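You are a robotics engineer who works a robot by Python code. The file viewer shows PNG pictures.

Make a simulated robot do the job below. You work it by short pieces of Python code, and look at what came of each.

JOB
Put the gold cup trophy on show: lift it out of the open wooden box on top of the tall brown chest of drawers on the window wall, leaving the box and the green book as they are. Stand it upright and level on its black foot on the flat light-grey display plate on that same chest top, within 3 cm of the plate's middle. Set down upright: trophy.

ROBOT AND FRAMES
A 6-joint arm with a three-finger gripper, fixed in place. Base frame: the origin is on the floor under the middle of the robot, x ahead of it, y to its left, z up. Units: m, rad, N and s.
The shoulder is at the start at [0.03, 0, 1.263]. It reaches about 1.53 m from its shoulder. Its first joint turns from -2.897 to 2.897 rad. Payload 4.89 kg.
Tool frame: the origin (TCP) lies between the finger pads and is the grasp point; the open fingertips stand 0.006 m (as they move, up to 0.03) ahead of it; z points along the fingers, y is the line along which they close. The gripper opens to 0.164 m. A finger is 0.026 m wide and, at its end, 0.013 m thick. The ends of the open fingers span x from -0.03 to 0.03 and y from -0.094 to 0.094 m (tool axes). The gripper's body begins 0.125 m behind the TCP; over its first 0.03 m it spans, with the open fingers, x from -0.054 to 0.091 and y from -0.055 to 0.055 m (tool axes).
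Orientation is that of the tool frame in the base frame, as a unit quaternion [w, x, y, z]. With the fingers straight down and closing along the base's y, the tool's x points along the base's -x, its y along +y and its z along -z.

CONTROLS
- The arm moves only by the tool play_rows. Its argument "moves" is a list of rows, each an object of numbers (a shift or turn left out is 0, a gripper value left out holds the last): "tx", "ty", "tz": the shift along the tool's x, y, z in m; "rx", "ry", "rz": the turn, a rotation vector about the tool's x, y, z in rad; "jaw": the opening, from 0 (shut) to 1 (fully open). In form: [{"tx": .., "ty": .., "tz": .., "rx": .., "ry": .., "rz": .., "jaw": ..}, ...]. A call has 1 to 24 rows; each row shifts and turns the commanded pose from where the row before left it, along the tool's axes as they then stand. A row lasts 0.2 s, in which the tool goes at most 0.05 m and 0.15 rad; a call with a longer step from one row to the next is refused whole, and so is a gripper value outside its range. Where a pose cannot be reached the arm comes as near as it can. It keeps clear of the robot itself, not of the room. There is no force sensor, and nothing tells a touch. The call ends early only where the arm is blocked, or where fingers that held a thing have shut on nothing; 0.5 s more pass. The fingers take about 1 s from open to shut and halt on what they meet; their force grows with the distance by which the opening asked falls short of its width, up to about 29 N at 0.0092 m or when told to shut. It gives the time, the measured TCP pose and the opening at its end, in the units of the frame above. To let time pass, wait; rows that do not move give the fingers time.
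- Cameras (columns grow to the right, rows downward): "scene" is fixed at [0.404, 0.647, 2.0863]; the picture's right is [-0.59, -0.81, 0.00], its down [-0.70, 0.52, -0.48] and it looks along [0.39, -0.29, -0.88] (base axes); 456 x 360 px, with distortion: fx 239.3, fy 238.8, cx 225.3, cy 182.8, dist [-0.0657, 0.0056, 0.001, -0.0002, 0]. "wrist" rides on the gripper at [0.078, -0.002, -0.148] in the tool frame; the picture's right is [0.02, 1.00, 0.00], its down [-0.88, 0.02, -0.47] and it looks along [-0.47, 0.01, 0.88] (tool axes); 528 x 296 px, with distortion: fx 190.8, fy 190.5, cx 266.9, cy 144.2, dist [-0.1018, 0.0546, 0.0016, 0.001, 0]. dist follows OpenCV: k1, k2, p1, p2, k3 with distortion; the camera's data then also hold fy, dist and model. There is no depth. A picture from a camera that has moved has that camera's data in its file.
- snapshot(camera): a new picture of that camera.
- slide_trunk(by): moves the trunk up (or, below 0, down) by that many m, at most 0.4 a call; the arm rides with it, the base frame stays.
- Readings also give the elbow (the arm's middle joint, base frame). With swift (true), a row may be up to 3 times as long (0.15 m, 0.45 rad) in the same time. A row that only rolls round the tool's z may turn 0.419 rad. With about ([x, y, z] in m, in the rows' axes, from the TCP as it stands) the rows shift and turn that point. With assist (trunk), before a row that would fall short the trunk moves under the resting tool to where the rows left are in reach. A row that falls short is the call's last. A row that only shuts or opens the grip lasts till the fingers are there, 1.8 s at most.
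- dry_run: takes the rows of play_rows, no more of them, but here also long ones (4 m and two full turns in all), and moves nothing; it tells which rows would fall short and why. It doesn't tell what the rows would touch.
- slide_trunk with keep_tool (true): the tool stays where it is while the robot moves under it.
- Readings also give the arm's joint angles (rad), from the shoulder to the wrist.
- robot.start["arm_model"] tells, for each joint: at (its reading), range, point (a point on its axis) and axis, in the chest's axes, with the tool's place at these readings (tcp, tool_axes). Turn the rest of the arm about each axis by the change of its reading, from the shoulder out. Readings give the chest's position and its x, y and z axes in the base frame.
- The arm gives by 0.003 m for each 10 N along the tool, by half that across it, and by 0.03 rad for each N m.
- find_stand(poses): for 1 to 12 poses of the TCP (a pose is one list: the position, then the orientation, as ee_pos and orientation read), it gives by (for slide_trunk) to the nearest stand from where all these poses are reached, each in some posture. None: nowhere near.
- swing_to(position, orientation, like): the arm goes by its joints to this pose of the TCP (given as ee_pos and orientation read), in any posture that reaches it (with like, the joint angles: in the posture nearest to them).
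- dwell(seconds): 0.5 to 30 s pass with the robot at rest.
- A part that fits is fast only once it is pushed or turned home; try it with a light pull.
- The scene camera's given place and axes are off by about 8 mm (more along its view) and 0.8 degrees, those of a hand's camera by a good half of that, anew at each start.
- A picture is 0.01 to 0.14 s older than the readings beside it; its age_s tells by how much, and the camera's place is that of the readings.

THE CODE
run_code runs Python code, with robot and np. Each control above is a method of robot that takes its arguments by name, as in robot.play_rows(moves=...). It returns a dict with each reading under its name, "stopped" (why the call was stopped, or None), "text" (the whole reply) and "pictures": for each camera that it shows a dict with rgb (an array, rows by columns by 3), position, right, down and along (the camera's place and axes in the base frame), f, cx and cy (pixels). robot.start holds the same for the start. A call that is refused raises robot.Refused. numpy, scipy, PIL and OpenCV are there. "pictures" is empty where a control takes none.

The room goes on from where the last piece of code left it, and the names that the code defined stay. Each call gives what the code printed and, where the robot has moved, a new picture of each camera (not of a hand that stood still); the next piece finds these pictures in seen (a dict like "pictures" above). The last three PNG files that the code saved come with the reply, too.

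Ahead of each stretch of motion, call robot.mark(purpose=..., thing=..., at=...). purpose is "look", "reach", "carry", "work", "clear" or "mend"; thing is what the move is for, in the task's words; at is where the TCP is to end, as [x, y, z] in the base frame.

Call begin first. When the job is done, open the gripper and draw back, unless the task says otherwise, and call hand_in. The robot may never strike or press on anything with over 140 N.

Request:
begin()

```text
The code runs in /workdir/runs/start0.
time_s: 0.0
ee_pos: [0.3497, 0.5242, 1.7515]
orientation: [0.0, 0.0, 1.0, 0.0]
finger_gap: 0.1635
joint angles: [-1.021, 0.003, 0.0, 1.21, 0.0, 1.571, 1.021]
elbow: [0.0325, 0.0007, 1.8592]
trunk travel left (down, up): [-0.31, 0.08]
chest position: [-0.0002, 0.0008, 1.2611]
chest axes: [[1.0, 0.0, 0.0], [0.0, 1.0, 0.0], [0.0, 0.0, 1.0]]
at 0 s; pictures: scene, wrist
```

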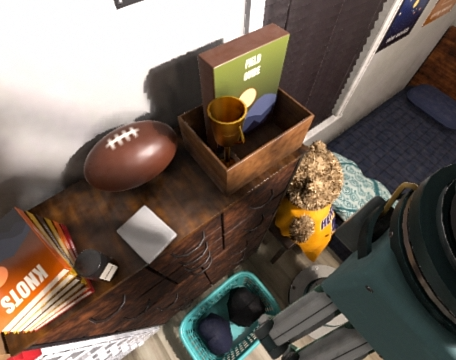

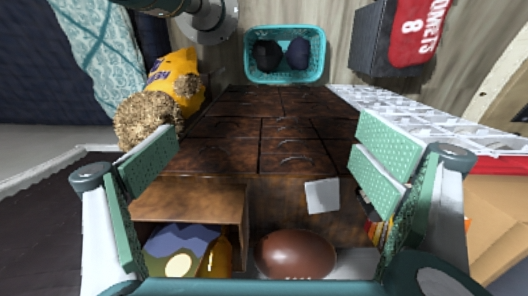

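```python
import numpy as np, cv2, json
from PIL import Image
s=robot.start
print({k:v for k,v in s.items() if k not in('pictures',)})
for k,p in s['pictures'].items():
    print(k,{a:b for a,b in p.items() if a!='rgb'})
    im=Image.fromarray(p['rgb']); im.resize((im.width*3,im.height*3),Image.LANCZOS).save(k+'0.png')
```

```text
{'stopped': None, 'text': 'time_s: 0.0\nee_pos: [0.3497, 0.5242, 1.7515]\norientation: [0.0, 0.0, 1.0, 0.0]\nfinger_gap: 0.1635\njoint angles: [-1.021, 0.003, 0.0, 1.21, 0.0, 1.571, 1.021]\nelbow: [0.0325, 0.0007, 1.8592]\ntrunk travel left (down, up): [-0.31, 0.08]\nchest position: [-0.0002, 0.0008, 1.2611]\nchest axes: [[1.0, 0.0, 0.0], [0.0, 1.0, 0.0], [0.0, 0.0, 1.0]]', 'time_s': 0.0, 'ee_pos': [0.3497, 0.5242, 1.7515], 'orientation': [0.0, 0.0, 1.0, 0.0], 'finger_gap': 0.1635, 'joint angles': [-1.021, 0.003, 0.0, 1.21, 0.0, 1.571, 1.021], 'elbow': [0.0325, 0.0007, 1.8592], 'trunk travel left (down, up)': [-0.31, 0.08], 'chest position': [-0.0002, 0.0008, 1.2611], 'chest axes': [[1.0, 0.0, 0.0], [0.0, 1.0, 0.0], [0.0, 0.0, 1.0]], 'arm_model': {'at': [-1.02119, 0.00384, 0.0, 1.21004, 0.0, 1.5708, 1.02119], 'range': [[-2.86234, 2.86234], [-0.90757, 1.46608], [0.0, 0.0], [0.48869, 2.9147], [-2.86234, 2.86234], [-2.00713, 2.00713], [-3.00197, 3.00197]], 'point': [[0.03, 0.0, -0.178], [0.03, 0.0, 0.0], [0.0304, 0.0006, 0.1778], [0.0312, 0.0019, 0.5928], [0.2987, 0.4385, 0.7859], [0.3509, 0.5238, 0.7859], [0.3509, 0.5238, 0.7209]], 'axis': [[0.0, 0.0, -1.0], [0.0, 0.0, 0.0], [0.0, 0.0, 0.0], [0.0, 0.0, 0.0], [0.5224, 0.8527, 0.0], [-0.8527, 0.5224, -0.0001], [0.0001, 0.0, -1.0]], 'slides': [False, False, False, False, False, False, False], 'tcp': [0.3509, 0.5238, 0.4889], 'tool_axes': [[-1.0, 0.0, -0.0001], [0.0, 1.0, 0.0], [0.0001, 0.0, -1.0]]}}
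scene {'position': array([0.404 , 0.647 , 2.0863]), 'right': array([-0.593 , -0.8052,  0.    ]), 'down': array([-0.705 ,  0.5193, -0.483 ]), 'along': array([ 0.3889, -0.2864, -0.8756]), 'f': 239.3, 'cx': 225.3, 'cy': 182.8, 'fy': 238.8, 'dist': array([-0.0657,  0.0056,  0.001 , -0.0002,  0.    ]), 'model': 'radial', 'age_s': 0.111}
wrist {'position': array([0.2739, 0.5231, 1.9009]), 'right': array([-0.0225,  0.9998, -0.    ]), 'down': array([0.8812, 0.0198, 0.4724]), 'along': array([ 0.4723,  0.0106, -0.8814]), 'f': 190.8, 'cx': 266.9, 'cy': 144.2, 'fy': 190.5, 'dist': array([-0.1018,  0.0546,  0.0016,  0.001 ,  0.    ]), 'model': 'radial', 'age_s': 0.097}
at 0 s; pictures: scene0.png, wrist0.png
```

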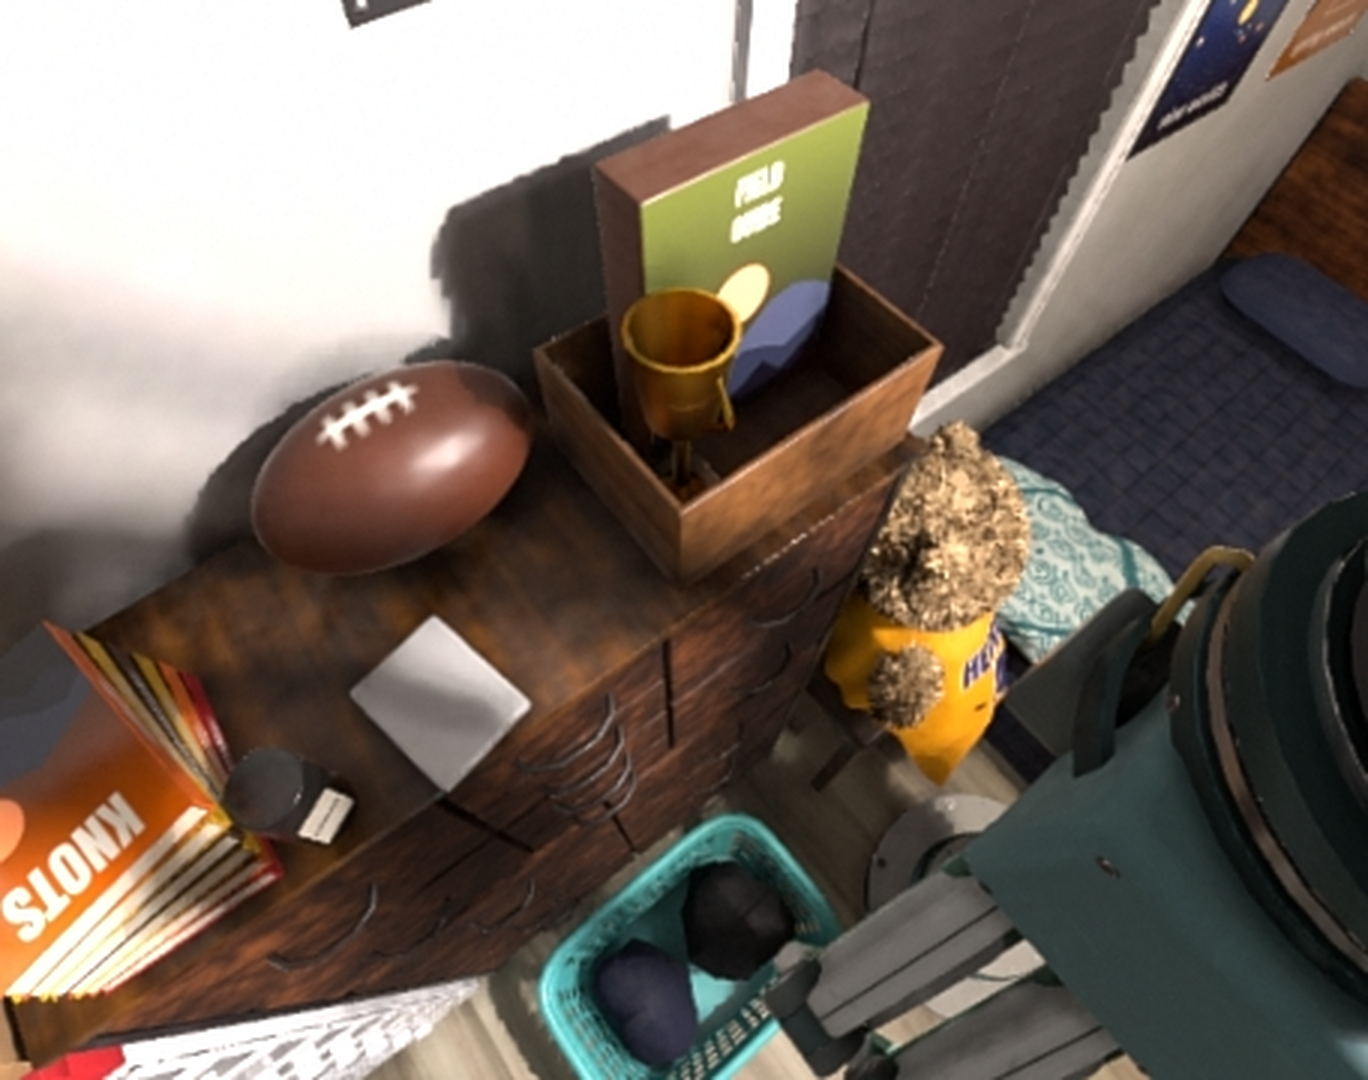

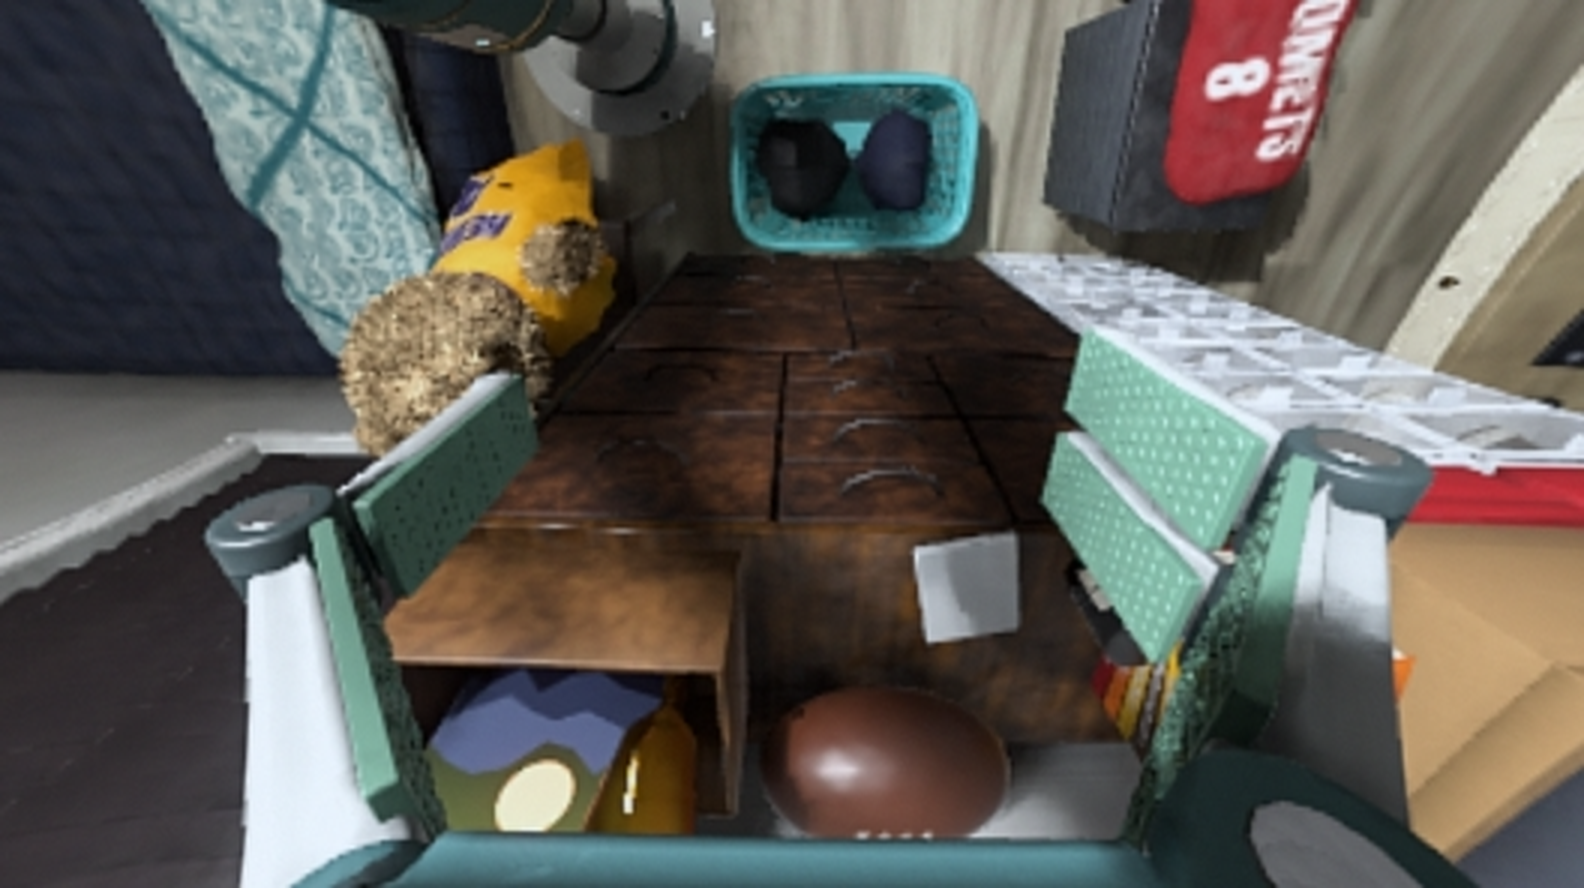

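```python
from scipy.spatial.transform import Rotation as Rot
from scipy.optimize import least_squares
def K(p): return np.array([[p['f'],0,p['cx']],[0,p['fy'],p['cy']],[0,0,1]])
def Rc(p): return np.array([p['right'],p['down'],p['along']]).T
def ray(p,uv):
    n=cv2.undistortPointsIter(np.array([[uv]],float),K(p),np.array(p['dist'],float),None,None,(3,100,1e-9))[0,0]
    d=Rc(p)@np.array([n[0],n[1],1]); return np.array(p['position']),d/np.linalg.norm(d)
def proj(p,X):
    X=np.atleast_2d(np.array(X,float)); c=(X-p['position'])@np.linalg.inv(Rc(p)).T
    return cv2.projectPoints(c,np.zeros(3),np.zeros(3),K(p),np.array(p['dist'],float))[0][:,0]
def tri(*obs):
    A=np.zeros((3,3));b=np.zeros(3);rs=[ray(p,uv) for p,uv in obs]
    for o,d in rs:
        M=np.eye(3)-np.outer(d,d);A+=M;b+=M@o
    X=np.linalg.solve(A,b)
    return X,[np.linalg.norm(np.cross(X-o,d)) for o,d in rs]
def onz(p,uv,z):
    o,d=ray(p,uv); return o+d*(z-o[2])/d[2]
def u3(u,v,k=3): return ((u+.5)/k-.5,(v+.5)/k-.5)
def crop(p,box,k,name,gamma=1.0,pts=None):
    x0,y0,x1,y1=box
    a=p['rgb'][y0:y1,x0:x1].astype(float)/255
    a=(a**gamma*255).astype(np.uint8)
    a=cv2.resize(a,None,fx=k,fy=k,interpolation=cv2.INTER_CUBIC)
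    if pts is not None:
        for q in pts: cv2.circle(a,(int(round((q[0]-x0+.5)*k-.5)),int(round((q[1]-y0+.5)*k-.5))),1,(0,255,255),-1)
    for x in range((x0//10+1)*10,x1,10):
        X=int((x-x0+.5)*k); cv2.line(a,(X,0),(X,8),(0,255,0),1); cv2.putText(a,str(x),(X-12,20),0,.4,(0,255,0))
    for y in range((y0//10+1)*10,y1,10):
        Y=int((y-y0+.5)*k); cv2.line(a,(0,Y),(8,Y),(0,255,0),1); cv2.putText(a,str(y),(10,Y+4),0,.4,(0,255,0))
    Image.fromarray(a).save(name)
S0=s['pictures']['scene'];W0=s['pictures']['wrist']
np.set_printoptions(precision=4,suppress=True)
for n,a,b in [('pl1',(436,616),(927,643)),('pl2',(531,705),(914,547)),('pl3',(445,792),(1016,533)),('pl4',(350,693),(1019,627)),('boxtop near',(683,510),(722,672)),('box bot',(683,587),(742,548)),('boxfar',(536,350),(735,815)),('drawer',(667,640),(775,520))]:
    print(n,*tri((S0,u3(*a)),(W0,u3(*b))))
crop(S0,(170,70,280,200),9,'a.png',0.6)
crop(W0,(120,170,360,296),6,'b.png',0.6)
```

```text
pl1 [0.7518 0.6687 1.4758] [np.float64(0.0013068322022740273), np.float64(0.0013068322022739415)]
pl2 [0.63  0.641 1.465] [np.float64(0.0006831580721877075), np.float64(0.0006831580721876454)]
pl3 [0.6074 0.7376 1.4692] [np.float64(0.0019539791087049133), np.float64(0.0019539791087049216)]
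pl4 [0.734  0.7673 1.4697] [np.float64(0.001367695262441816), np.float64(0.0013676952624418718)]
boxtop near [0.6411 0.468  1.6078] [np.float64(0.0023227791775477223), np.float64(0.0023227791775478988)]
box bot [0.6419 0.4677 1.4612] [np.float64(0.005456185554706344), np.float64(0.005456185554706074)]
boxfar [0.8681 0.4685 1.5975] [np.float64(0.0016959623044223947), np.float64(0.0016959623044224318)]
drawer [0.6139 0.5043 1.4474] [np.float64(0.0002554912382268453), np.float64(0.00025549123822675847)]
at 0 s; pictures: a.png, b.png
```

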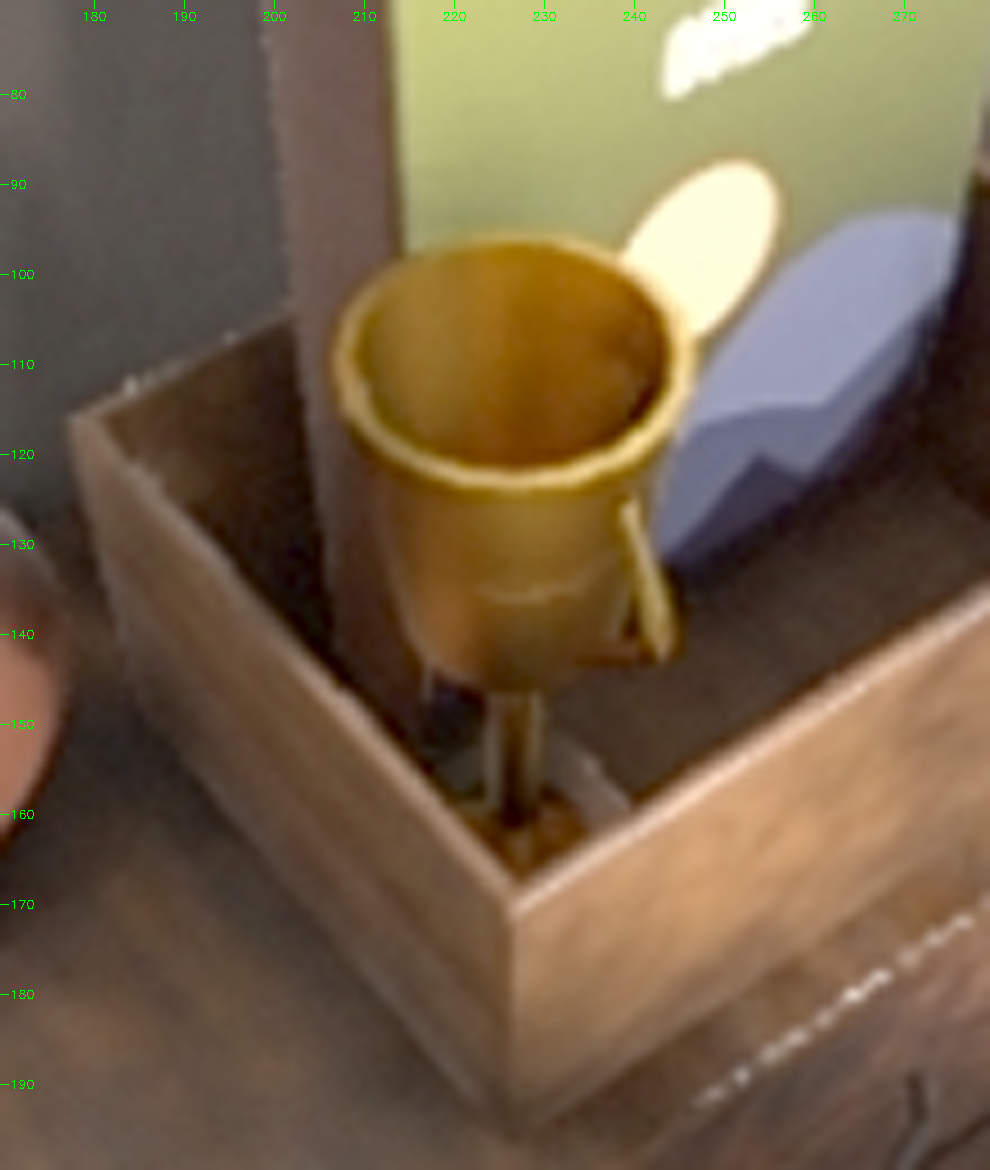

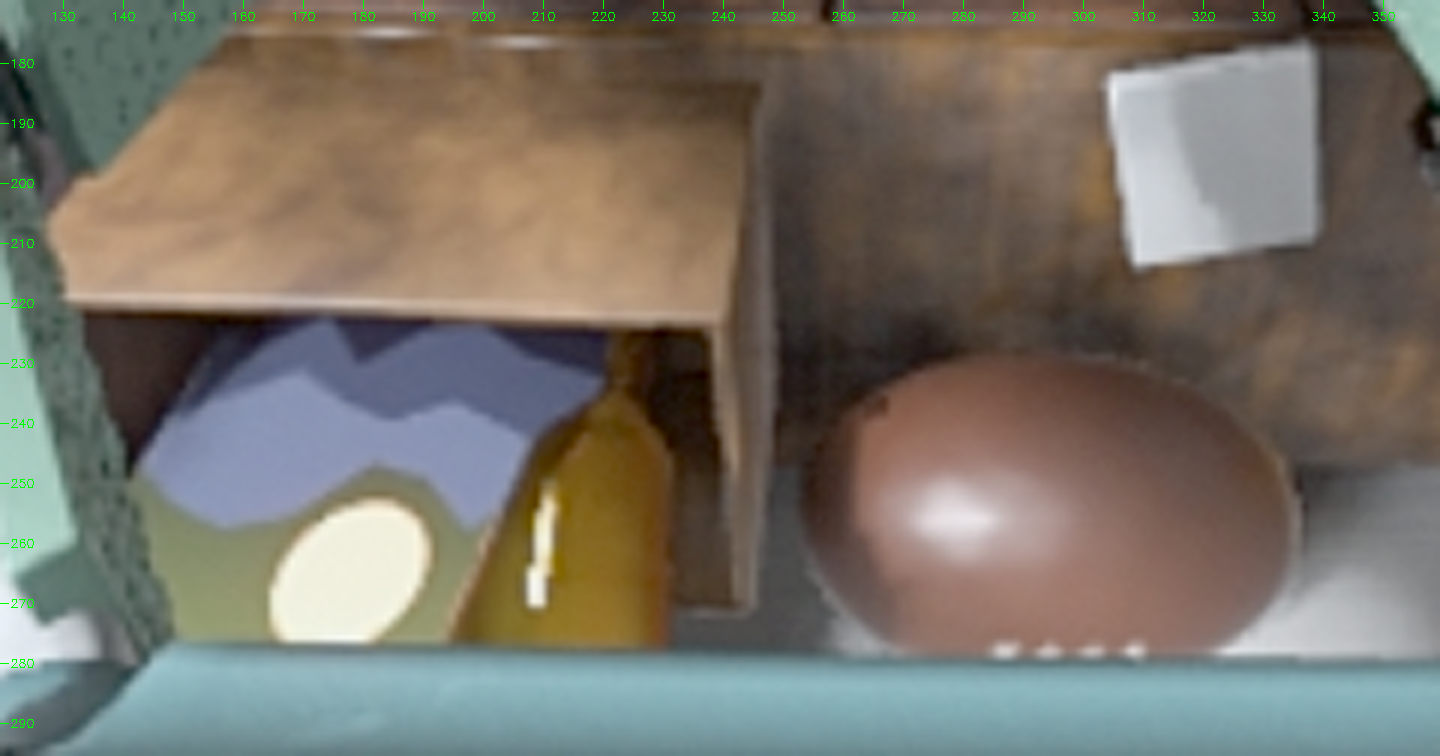

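```python
def vint(a,b):
    (o1,d1),(o2,d2)=ray(*a),ray(*b)
    t=np.linalg.solve(np.array([d1[:2],-d2[:2]]).T,(o2-o1)[:2])
    return o1+t[0]*d1,o2+t[1]*d2
print('stem',vint((S0,(226.8,150)),(W0,(224,228))))
print('cup',vint((S0,(226.8,109.5)),(W0,(212.5,275))))
for z in (1.68,1.70,1.72,1.74,1.76):
    P=[onz(S0,q,z) for q in [(206.7,110),(246.7,109),(227,95.5),(227,124)]]
    print(z,np.mean(P,0),np.linalg.norm(P[0]-P[1]),np.linalg.norm(P[2]-P[3]))
print('box', [onz(S0,u3(*q),1.603) for q in [(683,510),(536,350),(942,347),(838,264)]])
print('sun',tri((S0,(247.5,98)),(W0,(178,266))))
print('peak',tri((S0,(254,120)),(W0,(179.5,230))))
for z in (1.72,1.75,1.78,1.8):
    print('book',z,[onz(S0,u3(*q),z) for q in [(640,205),(595,165),(815,69),(868,101)]])
print(s['arm_model'])
```

```text
stem (array([0.7075, 0.4186, 1.577 ]), array([0.7075, 0.4186, 1.5686]))
cup (array([0.7137, 0.4149, 1.7133]), array([0.7137, 0.4149, 1.6849]))
1.68 [0.7419 0.3936 1.68  ] 0.09428096007412112 0.0939078126799004
1.7 [0.7252 0.406  1.7   ] 0.08964000708007136 0.08928522775841881
1.72 [0.7086 0.4185 1.72  ] 0.0849990540860216 0.08466264283693704
1.74 [0.692 0.431 1.74 ] 0.08035810109197179 0.0800400579154555
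1.76 [0.6753 0.4435 1.76  ] 0.07571714809792204 0.0754174729939737
box [array([0.6446, 0.4638, 1.603 ]), array([0.8639, 0.4688, 1.603 ]), array([0.646 , 0.1634, 1.603 ]), array([0.787 , 0.1639, 1.603 ])]
sun (array([0.7766, 0.302 , 1.6375]), [np.float64(0.004200114350548067), np.float64(0.004200114350548034)])
peak (array([0.7774, 0.2638, 1.5301]), [np.float64(0.003628724352586405), np.float64(0.0036287243525863905)])
book 1.72 [array([0.8421, 0.3615, 1.72  ]), array([0.9106, 0.3606, 1.72  ]), array([0.92 , 0.099, 1.72 ]), array([0.8479, 0.0976, 1.72  ])]
book 1.75 [array([0.8062, 0.3849, 1.75  ]), array([0.8692, 0.3841, 1.75  ]), array([0.8777, 0.1439, 1.75  ]), array([0.8116, 0.1426, 1.75  ])]
book 1.78 [array([0.7703, 0.4083, 1.78  ]), array([0.8277, 0.4075, 1.78  ]), array([0.8355, 0.1888, 1.78  ]), array([0.7752, 0.1876, 1.78  ])]
book 1.8 [array([0.7464, 0.4239, 1.8   ]), array([0.8   , 0.4232, 1.8   ]), array([0.8073, 0.2187, 1.8   ]), array([0.751 , 0.2176, 1.8   ])]
{'at': [-1.02119, 0.00384, 0.0, 1.21004, 0.0, 1.5708, 1.02119], 'range': [[-2.86234, 2.86234], [-0.90757, 1.46608], [0.0, 0.0], [0.48869, 2.9147], [-2.86234, 2.86234], [-2.00713, 2.00713], [-3.00197, 3.00197]], 'point': [[0.03, 0.0, -0.178], [0.03, 0.0, 0.0], [0.0304, 0.0006, 0.1778], [0.0312, 0.0019, 0.5928], [0.2987, 0.4385, 0.7859], [0.3509, 0.5238, 0.7859], [0.3509, 0.5238, 0.7209]], 'axis': [[0.0, 0.0, -1.0], [0.0, 0.0, 0.0], [0.0, 0.0, 0.0], [0.0, 0.0, 0.0], [0.5224, 0.8527, 0.0], [-0.8527, 0.5224, -0.0001], [0.0001, 0.0, -1.0]], 'slides': [False, False, False, False, False, False, False], 'tcp': [0.3509, 0.5238, 0.4889], 'tool_axes': [[-1.0, 0.0, -0.0001], [0.0, 1.0, 0.0], [0.0001, 0.0, -1.0]]}
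at 0 s; pictures: none, as the robot has not moved
```

```python
def TR(r):
    q=r['orientation']; return np.array(r['ee_pos']),Rot.from_quat([q[1],q[2],q[3],q[0]]).as_matrix()
p0,R0=TR(s)
def tool_on_y(pic,r,uv,y):
    p,R=TR(r);o,d=ray(pic,uv);o=R.T@(o-p);d=R.T@d
    return o+d*(y-o[1])/d[1]
for q in [(523,378),(537,435),(357,503),(402,597)]: print('L',tool_on_y(W0,s,u3(*q),-0.082))
for q in [(1084,333),(1065,408),(1268,447),(1215,550),(1060,435),(1042,497),(1203,580),(1155,660)]: print('R',tool_on_y(W0,s,u3(*q),0.082))
# trophy profile in the vertical plane y=0.4186
def ony(p,uv,y):
    o,d=ray(p,uv); return o+d*(y-o[1])/d[1]
for q in [(239,126),(243.5,142),(234,142.5),(226.8,160)]: print('handle',ony(S0,q,0.4186))
print('handle tip',tri((S0,(243.3,141.5)),(W0,(210.5,250))))
for z in (1.48,1.5,1.52): print('foot',z,[onz(S0,q,z) for q in [(231,150.5),(240,159),(217,155.5),(223,152.5)]])
Q=[0,0,1,0]
print(robot.find_stand(poses=[[0.708,0.419,1.70]+Q,[0.708,0.419,1.89]+Q,[0.69,0.58,1.89]+Q,[0.68,0.704,1.80]+Q,[0.68,0.704,1.70]+Q]))
def rows_for(pts,start):
    out=[];c=np.array(start)
    for p in pts:
        d=R0.T@(np.array(p)-c);c=np.array(p);out.append(dict(tx=d[0],ty=d[1],tz=d[2]))
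    return out
print(robot.dry_run(moves=rows_for([[0.708,0.419,1.79],[0.708,0.419,1.70],[0.708,0.419,1.85],[0.708,0.419,1.89],[0.69,0.56,1.89],[0.68,0.65,1.84],[0.68,0.704,1.78],[0.68,0.704,1.70]],p0))['text'])
```

```text
L [ 0.0106 -0.082   0.0038]
L [-0.0091 -0.082   0.0048]
L [ 0.015  -0.082  -0.0664]
L [-0.0094 -0.082  -0.0654]
R [0.0269 0.082  0.0075]
R [0.0026 0.082  0.0075]
R [ 0.0301  0.082  -0.0655]
R [ 0.0062  0.082  -0.0646]
R [-0.0062  0.082   0.0063]
R [-0.0304  0.082   0.0072]
R [-0.0012  0.082  -0.0651]
R [-0.0275  0.082  -0.0628]
handle [0.6656 0.4186 1.7062]
handle [0.6469 0.4186 1.6717]
handle [0.6793 0.4186 1.637 ]
handle [0.707  0.4186 1.5309]
handle tip (array([0.6516, 0.4146, 1.6663]), [np.float64(0.00045359513930876954), np.float64(0.0004535951393084801)])
foot 1.48 [array([0.7559, 0.3656, 1.48  ]), array([0.7138, 0.3629, 1.48  ]), array([0.7663, 0.412 , 1.48  ]), array([0.7645, 0.3904, 1.48  ])]
foot 1.5 [array([0.7443, 0.3749, 1.5   ]), array([0.7036, 0.3722, 1.5   ]), array([0.7544, 0.4198, 1.5   ]), array([0.7526, 0.3988, 1.5   ])]
foot 1.52 [array([0.7327, 0.3842, 1.52  ]), array([0.6934, 0.3816, 1.52  ]), array([0.7424, 0.4275, 1.52  ]), array([0.7408, 0.4073, 1.52  ])]
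{'stopped': None, 'text': 'by: None', 'by': None, 'pictures': {}}
would fall short: row 4, 5, 6, 7, 8 (row 4: the arm is stretched; short by 0.024 m and 0.0 rad; another posture of the arm reaches the last pose; with assist the robot looks for a place from which the rows are in reach)
at 0 s; pictures: scene, wrist
```

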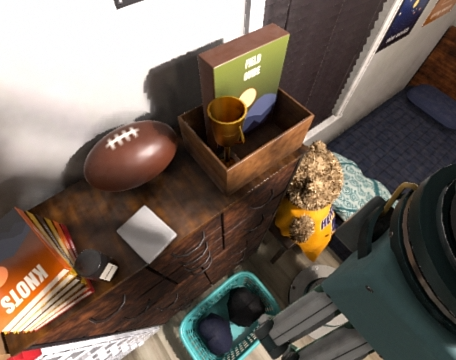

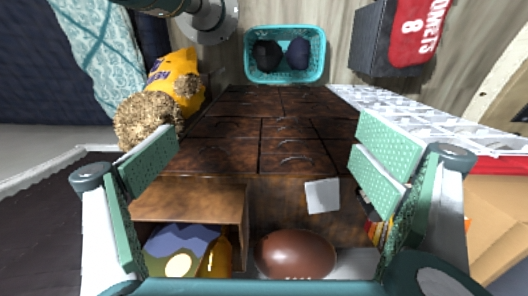

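```python
def Rt(deg): return Rot.from_euler('y',-deg,degrees=True).as_matrix()@R0
def quat(R):
    q=Rot.from_matrix(R).as_quat(); return [float(q[3]),float(q[0]),float(q[1]),float(q[2])]
P=[[0.712,0.419,1.705],[0.712,0.419,1.885],[0.70,0.54,1.885],[0.69,0.65,1.84],[0.684,0.704,1.78],[0.684,0.704,1.70]]
for th in (10,15,20,25,30):
    print(th,Rt(th)[:,2],robot.find_stand(poses=[p+quat(Rt(th)) for p in P])['text'],
      [round(float(np.linalg.norm(np.array(p)-0.297*Rt(th)[:,2]-[0.03,0,1.343])),3) for p in P])
# cup radius against height from the silhouettes
def sil(p,uv,c=(0.708,0.4186)):
    o,d=ray(p,uv); t=((np.array(c)-o[:2])@d[:2])/(d[:2]@d[:2]); X=o+t*d
    return round(float(X[2]),3),round(float(np.linalg.norm(X[:2]-c)),4)
print([sil(W0,q) for q in [(194,277),(231,277),(200.5,259),(231,259),(207,244),(231,246),(220,234),(227,235),(221,226),(227.5,226)]])
print([sil(S0,q) for q in [(206.7,110),(246.7,109),(210.5,121),(243.3,121),(212.5,131),(215,139),(238,138),(223.3,150),(230,150)]])
```

```text
10 [ 0.1736  0.     -0.9848] by: None [1.001, 1.127, 1.171, 1.19, 1.179, 1.132]
15 [ 0.2588  0.     -0.9659] by: None [0.981, 1.109, 1.153, 1.173, 1.163, 1.115]
20 [ 0.342   0.     -0.9397] by: None [0.961, 1.089, 1.135, 1.156, 1.146, 1.098]
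25 [ 0.4226  0.     -0.9063] by: None [0.94, 1.069, 1.116, 1.138, 1.129, 1.08]
30 [ 0.5    0.    -0.866] by: 0.0 [0.918, 1.048, 1.096, 1.119, 1.11, 1.062]
[(1.699, 0.0384), (1.688, 0.0374), (1.661, 0.0363), (1.649, 0.0313), (1.623, 0.0316), (1.617, 0.0262), (1.588, 0.0068), (1.588, 0.0113), (1.564, 0.0091), (1.56, 0.0079)]
[(1.723, 0.043), (1.726, 0.0414), (1.689, 0.0367), (1.689, 0.0366), (1.655, 0.0338), (1.624, 0.029), (1.628, 0.0275), (1.577, 0.0089), (1.577, 0.0088)]
at 0 s; pictures: scene, wrist
```

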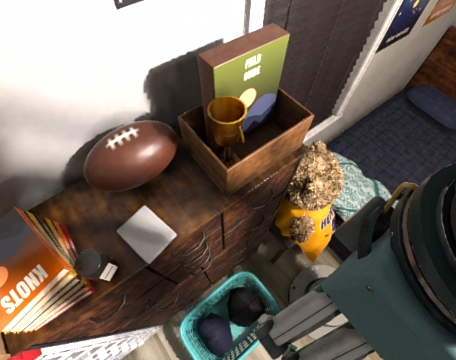

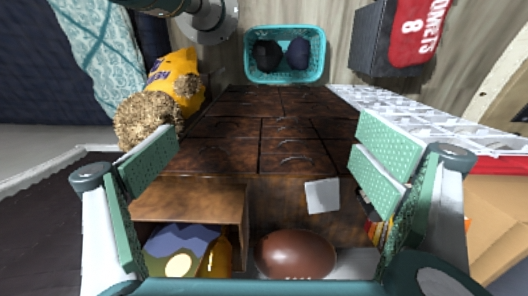

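```python
from scipy.spatial.transform import Slerp
from scipy.interpolate import BSpline
def Rz(d): return Rot.from_euler('z',d,degrees=True).as_matrix()
def path(ctrl,Ra,Rb,n,turn=(0,1)):
    C=np.array(ctrl,float);k=min(3,len(C)-1)
    kn=np.r_[np.zeros(k),np.linspace(0,1,len(C)-k+1),np.ones(k)]
    X=BSpline(kn,C,k)(np.linspace(0,1,600));L=np.r_[0,np.cumsum(np.linalg.norm(np.diff(X,axis=0),axis=1))]
    u=0.5-0.5*np.cos(np.pi*np.arange(n+1)/n)
    ps=np.array([np.interp(u*L[-1],L,X[:,i]) for i in range(3)]).T
    w=np.clip((u-turn[0])/(turn[1]-turn[0]),0,1)
    return ps,Slerp([0,1],Rot.from_matrix([Ra,Rb]))(w).as_matrix()
def to_rows(ps,Rs,jaw=None):
    out=[]
    for i in range(len(ps)-1):
        d=Rs[i].T@(ps[i+1]-ps[i]);r=Rot.from_matrix(Rs[i].T@Rs[i+1]).as_rotvec()
        row=dict(zip(('tx','ty','tz','rx','ry','rz'),map(float,np.r_[d,r])))
        if jaw is not None: row['jaw']=float(jaw[i])
        out.append(row)
    return out
Rg=Rz(3)@Rt(15); rim=np.array([0.708,0.4186,1.72])
pre=rim-0.07*Rg[:,2]
ps,Rs=path([p0,[0.55,0.45,1.785],pre],R0,Rg,13)
rows=to_rows(ps,Rs)
d=robot.dry_run(moves=rows);print(d['text'])
if 'would fall short:' not in d['text'] or 'no row' in d['text']:
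    robot.mark(purpose='reach',thing='gold cup trophy',at=[float(v) for v in rim+0.015*Rg[:,2]])
    r1=robot.play_rows(moves=rows);print(r1['text'],pre,quat(Rg))
```

```text
every row is in reach
time_s: 3.1
ee_pos: [0.6896, 0.4171, 1.7888]
orientation: [0.13, -0.023, 0.991, 0.004]
finger_gap: 0.1635
joint angles: [-0.614, 0.204, 0.0, 1.134, -0.14, 1.351, 0.581]
elbow: [0.1287, 0.0684, 1.8441]
joints allow a turn about the tool's z of: [2.443, -3.491]
trunk travel left (down, up): [-0.31, 0.08]
chest position: [-0.0003, 0.0007, 1.2611]
chest axes: [[1.0, -0.0001, 0.0001], [0.0001, 1.0, 0.0001], [-0.0001, -0.0001, 1.0]] [0.6899 0.4177 1.7876] [0.13048146415394216, -0.0259530008862887, 0.9911051179817055, 0.0034167773865678053]
at 3 s; pictures: scene, wrist
```

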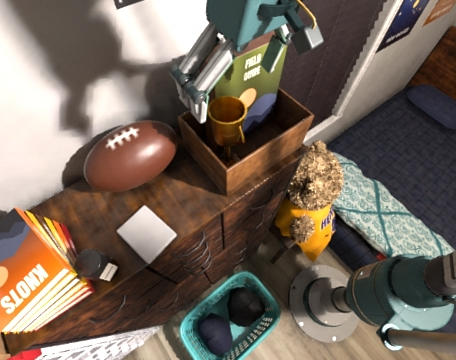

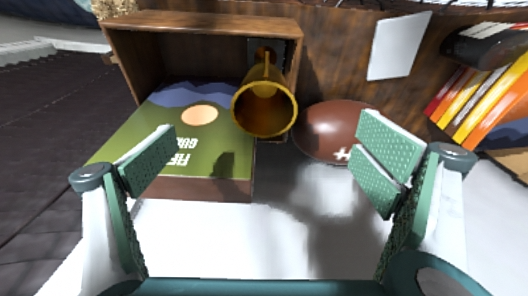

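```python
S1,W1=seen['scene'],seen['wrist']
print({a:b for a,b in W1.items() if a!='rgb'})
crop(W1,(200,5,330,150),8,'a.png',0.55)
crop(W1,(340,0,528,130),7,'b.png',0.7)
crop(S1,(100,190,200,280),10,'c.png',0.8)
```

```text
{'position': array([0.5766, 0.4095, 1.9119]), 'right': array([-0.0688,  0.9976, -0.0038]), 'down': array([0.7276, 0.0528, 0.684 ]), 'along': array([ 0.6826,  0.0444, -0.7295]), 'f': 190.8, 'cx': 266.9, 'cy': 144.2, 'fy': 190.5, 'dist': array([-0.1018,  0.0546,  0.0016,  0.001 ,  0.    ]), 'model': 'radial', 'age_s': 0.119}
at 3 s; pictures: a.png, b.png, c.png
```

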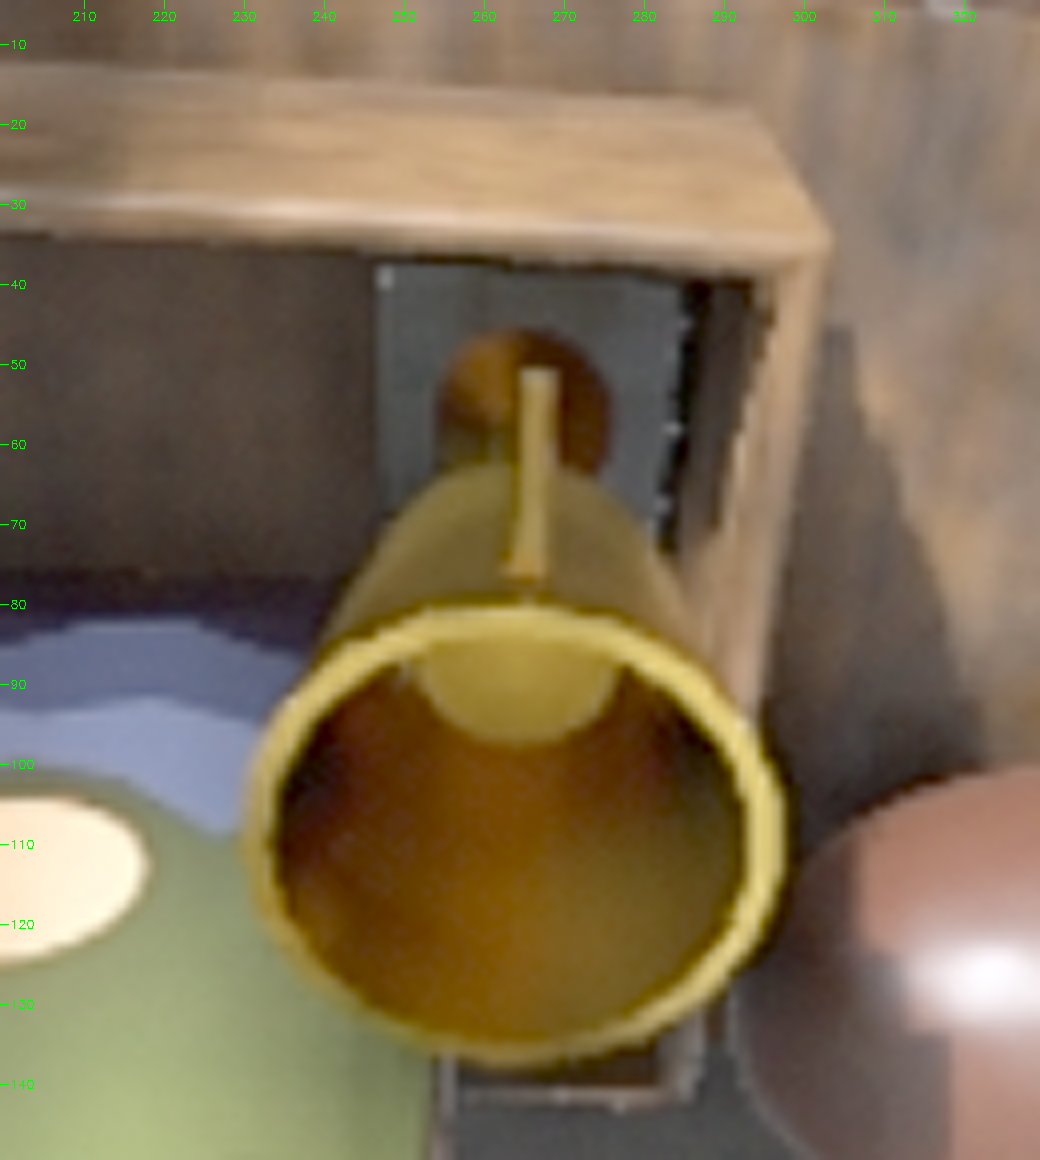

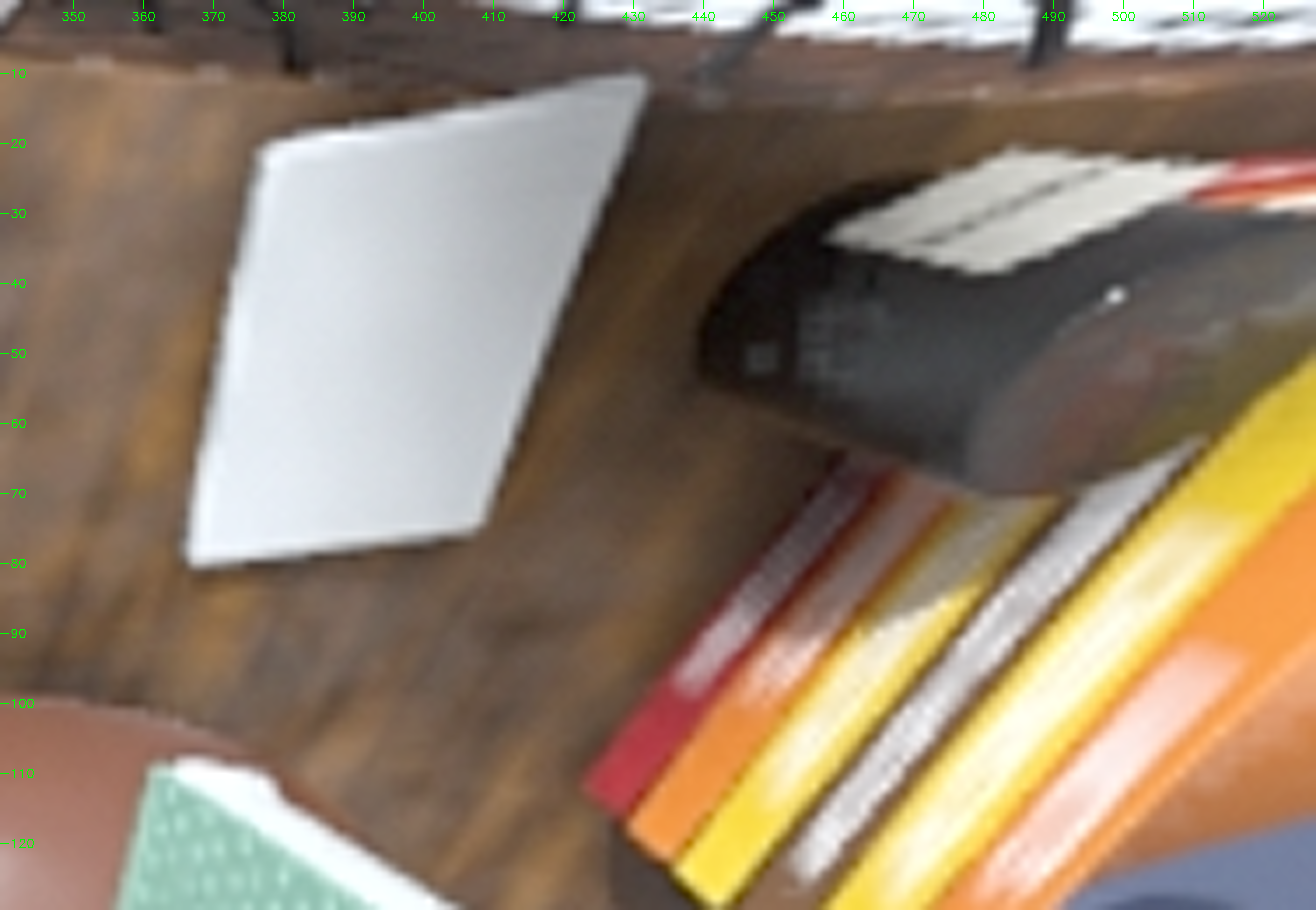

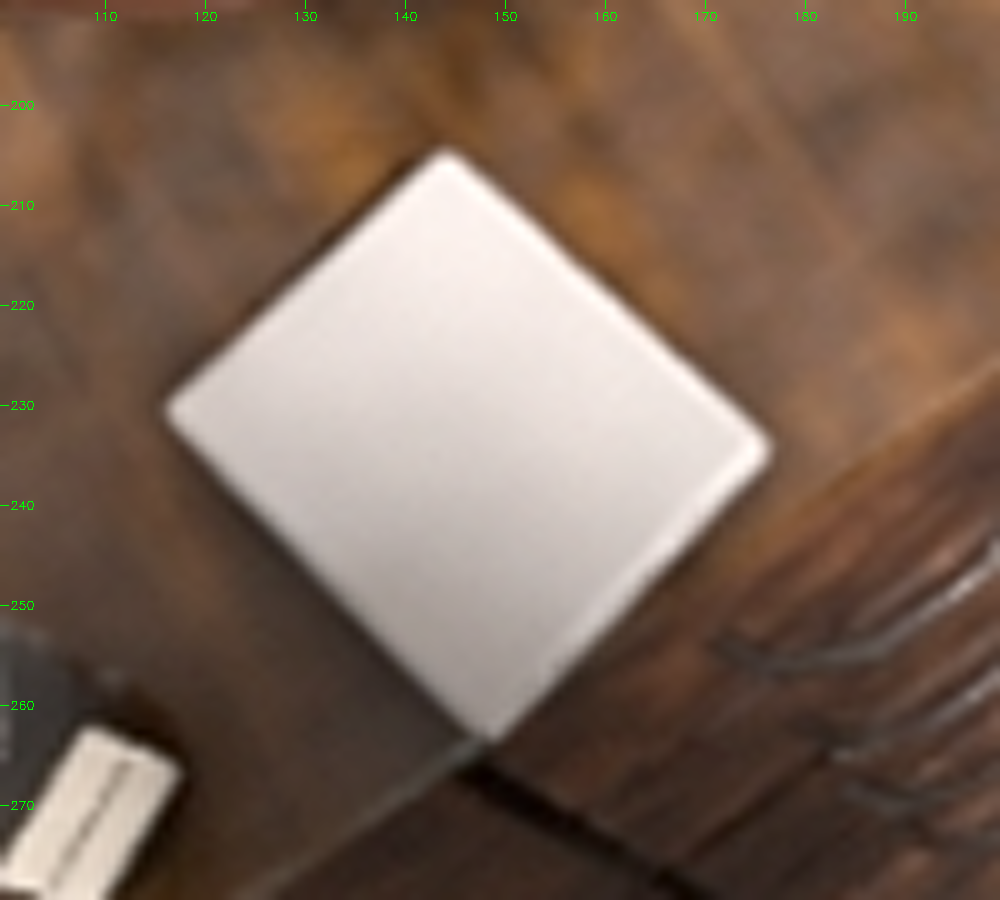

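```python
def adj(p,x):
    q=dict(p);R=Rc(p);R2=R@Rot.from_rotvec(x[3:]).as_matrix()
    q['position']=np.array(p['position'])+R@x[:3];q['right'],q['down'],q['along']=R2.T;return q
pics={'S':S0,'W0':W0,'W1':W1}
OB={'pl1':{'S':(144.2,203.7),'W0':(308.3,214.3),'W1':(366.8,80.8)},
'pl2':{'S':(176,233),'W0':(304,183),'W1':(378.5,21.5)},
'pl3':{'S':(147.3,262.3),'W0':(338.7,177.7),'W1':(432.3,10.3)},
'pl4':{'S':(115.5,230.2),'W0':(339.6,209.5),'W1':(408.8,75.3)},
'bt':{'S':(226.8,170.7),'W0':(240.2,222.7),'W1':(303.5,34)},
'bb':{'S':(226.8,195.5),'W0':(246.3,183),'W1':(293,17.5)},
'bf':{'S':(177.5,116),'W0':(245,271.5),'W1':(286.5,143)},
'h':{'S':(243.5,141.5),'W0':(210.7,250),'W1':(267,50.5)},
'sun':{'S':(247.5,98),'W0':(178,266),'W1':(199.5,115)},
'bk1':{'S':u3(640,205),'W1':(251,179)},'bk2':{'S':u3(595,165),'W1':(251,202)},
'bt2':{'S':u3(942,347),'W1':(98,22)},
'lab1':{'S':(108.3,261.7),'W1':(481,39)},'lab2':{'S':(117.7,266.3),'W1':(457.5,33.5)}}
del OB['lab2']
RIM={'W1':[(230.3,108),(298,109),(264.5,80.2),(263,138),(240,88),(288.5,89),(240,128.5),(288,128)],'S':[(206.7,110),(246.7,109),(227,95.5),(227,124)]}
def BA():
    names=list(OB);X0=[tri(*[(pics[c],uv) for c,uv in OB[n].items()])[0] for n in names]
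    def cams(x): return {c:adj(p,x[:6] if c[0]=='S' else x[6:12]) for c,p in pics.items()}
    def f(x):
        C=cams(x);r=[x[:3]/0.006,x[3:6]/0.009,x[6:9]/0.003,x[9:12]/0.005]
        for i,n in enumerate(names):
            for c,uv in OB[n].items(): r.append((proj(C[c],x[16+3*i:19+3*i])[0]-uv)/0.7)
        for c,L in RIM.items(): r.append([(np.linalg.norm(onz(C[c],uv,x[14])[:2]-x[12:14])-x[15])/0.001 for uv in L])
        return np.concatenate(r)
    o=least_squares(f,np.r_[np.zeros(12),rim,0.042,np.ravel(X0)],loss='soft_l1');x=o.x
    print('cost',o.cost,'S',x[:6],'W',x[6:12],'rim',x[12:16])
    Pn={n:x[16+3*i:19+3*i] for i,n in enumerate(names)}
    for n in names: print(n,Pn[n])
    return x,Pn,cams(x)
xb,Pn,C=BA()
print('plate',np.mean([Pn['pl%d'%i] for i in (1,2,3,4)],0))
for z in (1.49,1.5,1.51,1.52): print(z,[onz(C['W1'],q,z) for q in [(246.5,38),(285,40),(247,66),(283,70),(265,56)]],[onz(C['S'],q,z) for q in [(231,150.5),(240,159)]])
```

```text
cost 10.52982031482772 S [ 0.002  -0.0012  0.0111 -0.0049 -0.0012  0.0073] W [ 0.0008  0.0003 -0.0001  0.0004 -0.0038  0.0038] rim [0.7104 0.4143 1.71   0.0423]
pl1 [0.7564 0.6656 1.4736]
pl2 [0.6318 0.6383 1.4705]
pl3 [0.61   0.7347 1.4699]
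pl4 [0.7341 0.7635 1.4734]
bt [0.6399 0.4671 1.6041]
bb [0.6402 0.4662 1.4626]
bf [0.8585 0.4697 1.603 ]
h [0.6485 0.4142 1.6675]
sun [0.7703 0.3038 1.6384]
bk1 [0.7733 0.4022 1.7677]
bk2 [0.8287 0.4024 1.7686]
bt2 [0.6436 0.1662 1.5966]
lab1 [0.6423 0.796  1.5369]
plate [0.6831 0.7005 1.4719]
1.49 [array([0.6784, 0.3735, 1.49  ]), array([0.6772, 0.452 , 1.49  ]), array([0.7365, 0.3745, 1.49  ]), array([0.7406, 0.4553, 1.49  ]), array([0.7123, 0.4131, 1.49  ])] [array([0.7453, 0.372 , 1.49  ]), array([0.7046, 0.3696, 1.49  ])]
1.5 [array([0.6759, 0.3743, 1.5   ]), array([0.6749, 0.451 , 1.5   ]), array([0.7327, 0.3754, 1.5   ]), array([0.7367, 0.4542, 1.5   ]), array([0.7091, 0.4131, 1.5   ])] [array([0.7395, 0.3766, 1.5   ]), array([0.6996, 0.3742, 1.5   ])]
1.51 [array([0.6735, 0.3752, 1.51  ]), array([0.6725, 0.45  , 1.51  ]), array([0.729 , 0.3762, 1.51  ]), array([0.7328, 0.4532, 1.51  ]), array([0.7058, 0.413 , 1.51  ])] [array([0.7338, 0.3812, 1.51  ]), array([0.6945, 0.3789, 1.51  ])]
1.52 [array([0.6711, 0.3761, 1.52  ]), array([0.6701, 0.449 , 1.52  ]), array([0.7252, 0.377 , 1.52  ]), array([0.7289, 0.4521, 1.52  ]), array([0.7026, 0.4129, 1.52  ])] [array([0.728 , 0.3858, 1.52  ]), array([0.6895, 0.3835, 1.52  ])]
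at 3 s; pictures: none, as the robot has not moved
```

```python
rim=np.array([0.7102,0.4142,1.709]); G=rim+0.015*Rg[:,2]
p1,R1=TR(r1)
ps,Rs=path([p1,G],R1,Rg,7)
rows=to_rows(ps,Rs,jaw=[1,.95,.88,.81,.74,.68,.62])+[dict(jaw=0.0)]
robot.mark(purpose='reach',thing='gold cup trophy',at=[float(v) for v in G])
r2=robot.play_rows(moves=rows);print(r2['text'],G,r2['stopped'])
```

```text
time_s: 6.2
ee_pos: [0.7163, 0.4138, 1.6937]
orientation: [0.132, -0.028, 0.991, 0.003]
finger_gap: 0.0812
joint angles: [-0.595, 0.175, 0.0, 1.323, -0.141, 1.346, 0.553]
elbow: [0.1164, 0.0577, 1.8454]
joints allow a turn about the tool's z of: [2.443, -3.491]
trunk travel left (down, up): [-0.31, 0.08]
chest position: [-0.0002, 0.0008, 1.2611]
chest axes: [[1.0, 0.0, 0.0], [0.0, 1.0, 0.0], [0.0, 0.0, 1.0]] [0.7141 0.4144 1.6945] None
at 6 s; pictures: scene, wrist
```

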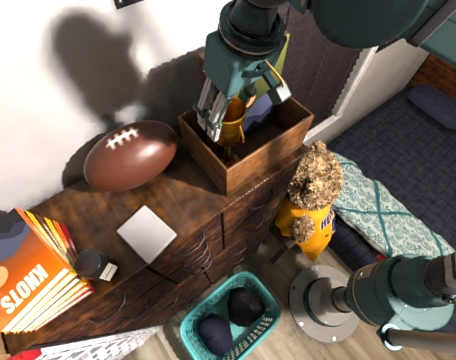

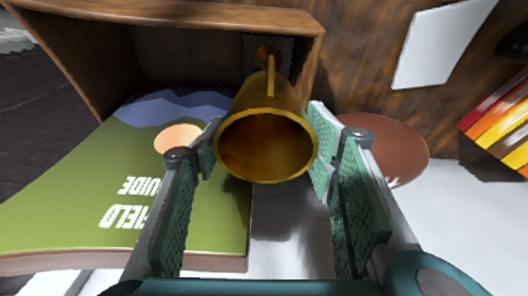

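```python
S2,W2=seen['scene'],seen['wrist']
W2a=adj(W2,xb[6:12]);Sa=adj(S0,xb[:6])
def circ(c,r,n=40): 
    a=np.linspace(0,2*np.pi,n,endpoint=False);return np.array(c)+r*np.c_[np.cos(a),np.sin(a),0*a]
model=np.vstack([circ(xb[12:15],xb[15]),Pn['h'],[[0.6755,0.3743,1.498],[0.6745,0.4512,1.498],[0.735,0.3754,1.498],[0.737,0.4542,1.498]],circ([0.7102,0.4135,1.498],0.024,16)])
crop(W2,(180,0,370,210),5,'a.png',0.55,proj(W2a,model))
crop(S2,(170,60,290,200),8,'b.png',0.6,proj(Sa,model))
crop(W2,(370,0,528,110),7,'c.png',0.8,proj(W2a,[Pn['pl%d'%i] for i in (1,2,3,4)]))
```

```text
at 6 s; pictures: a.png, b.png, c.png
```

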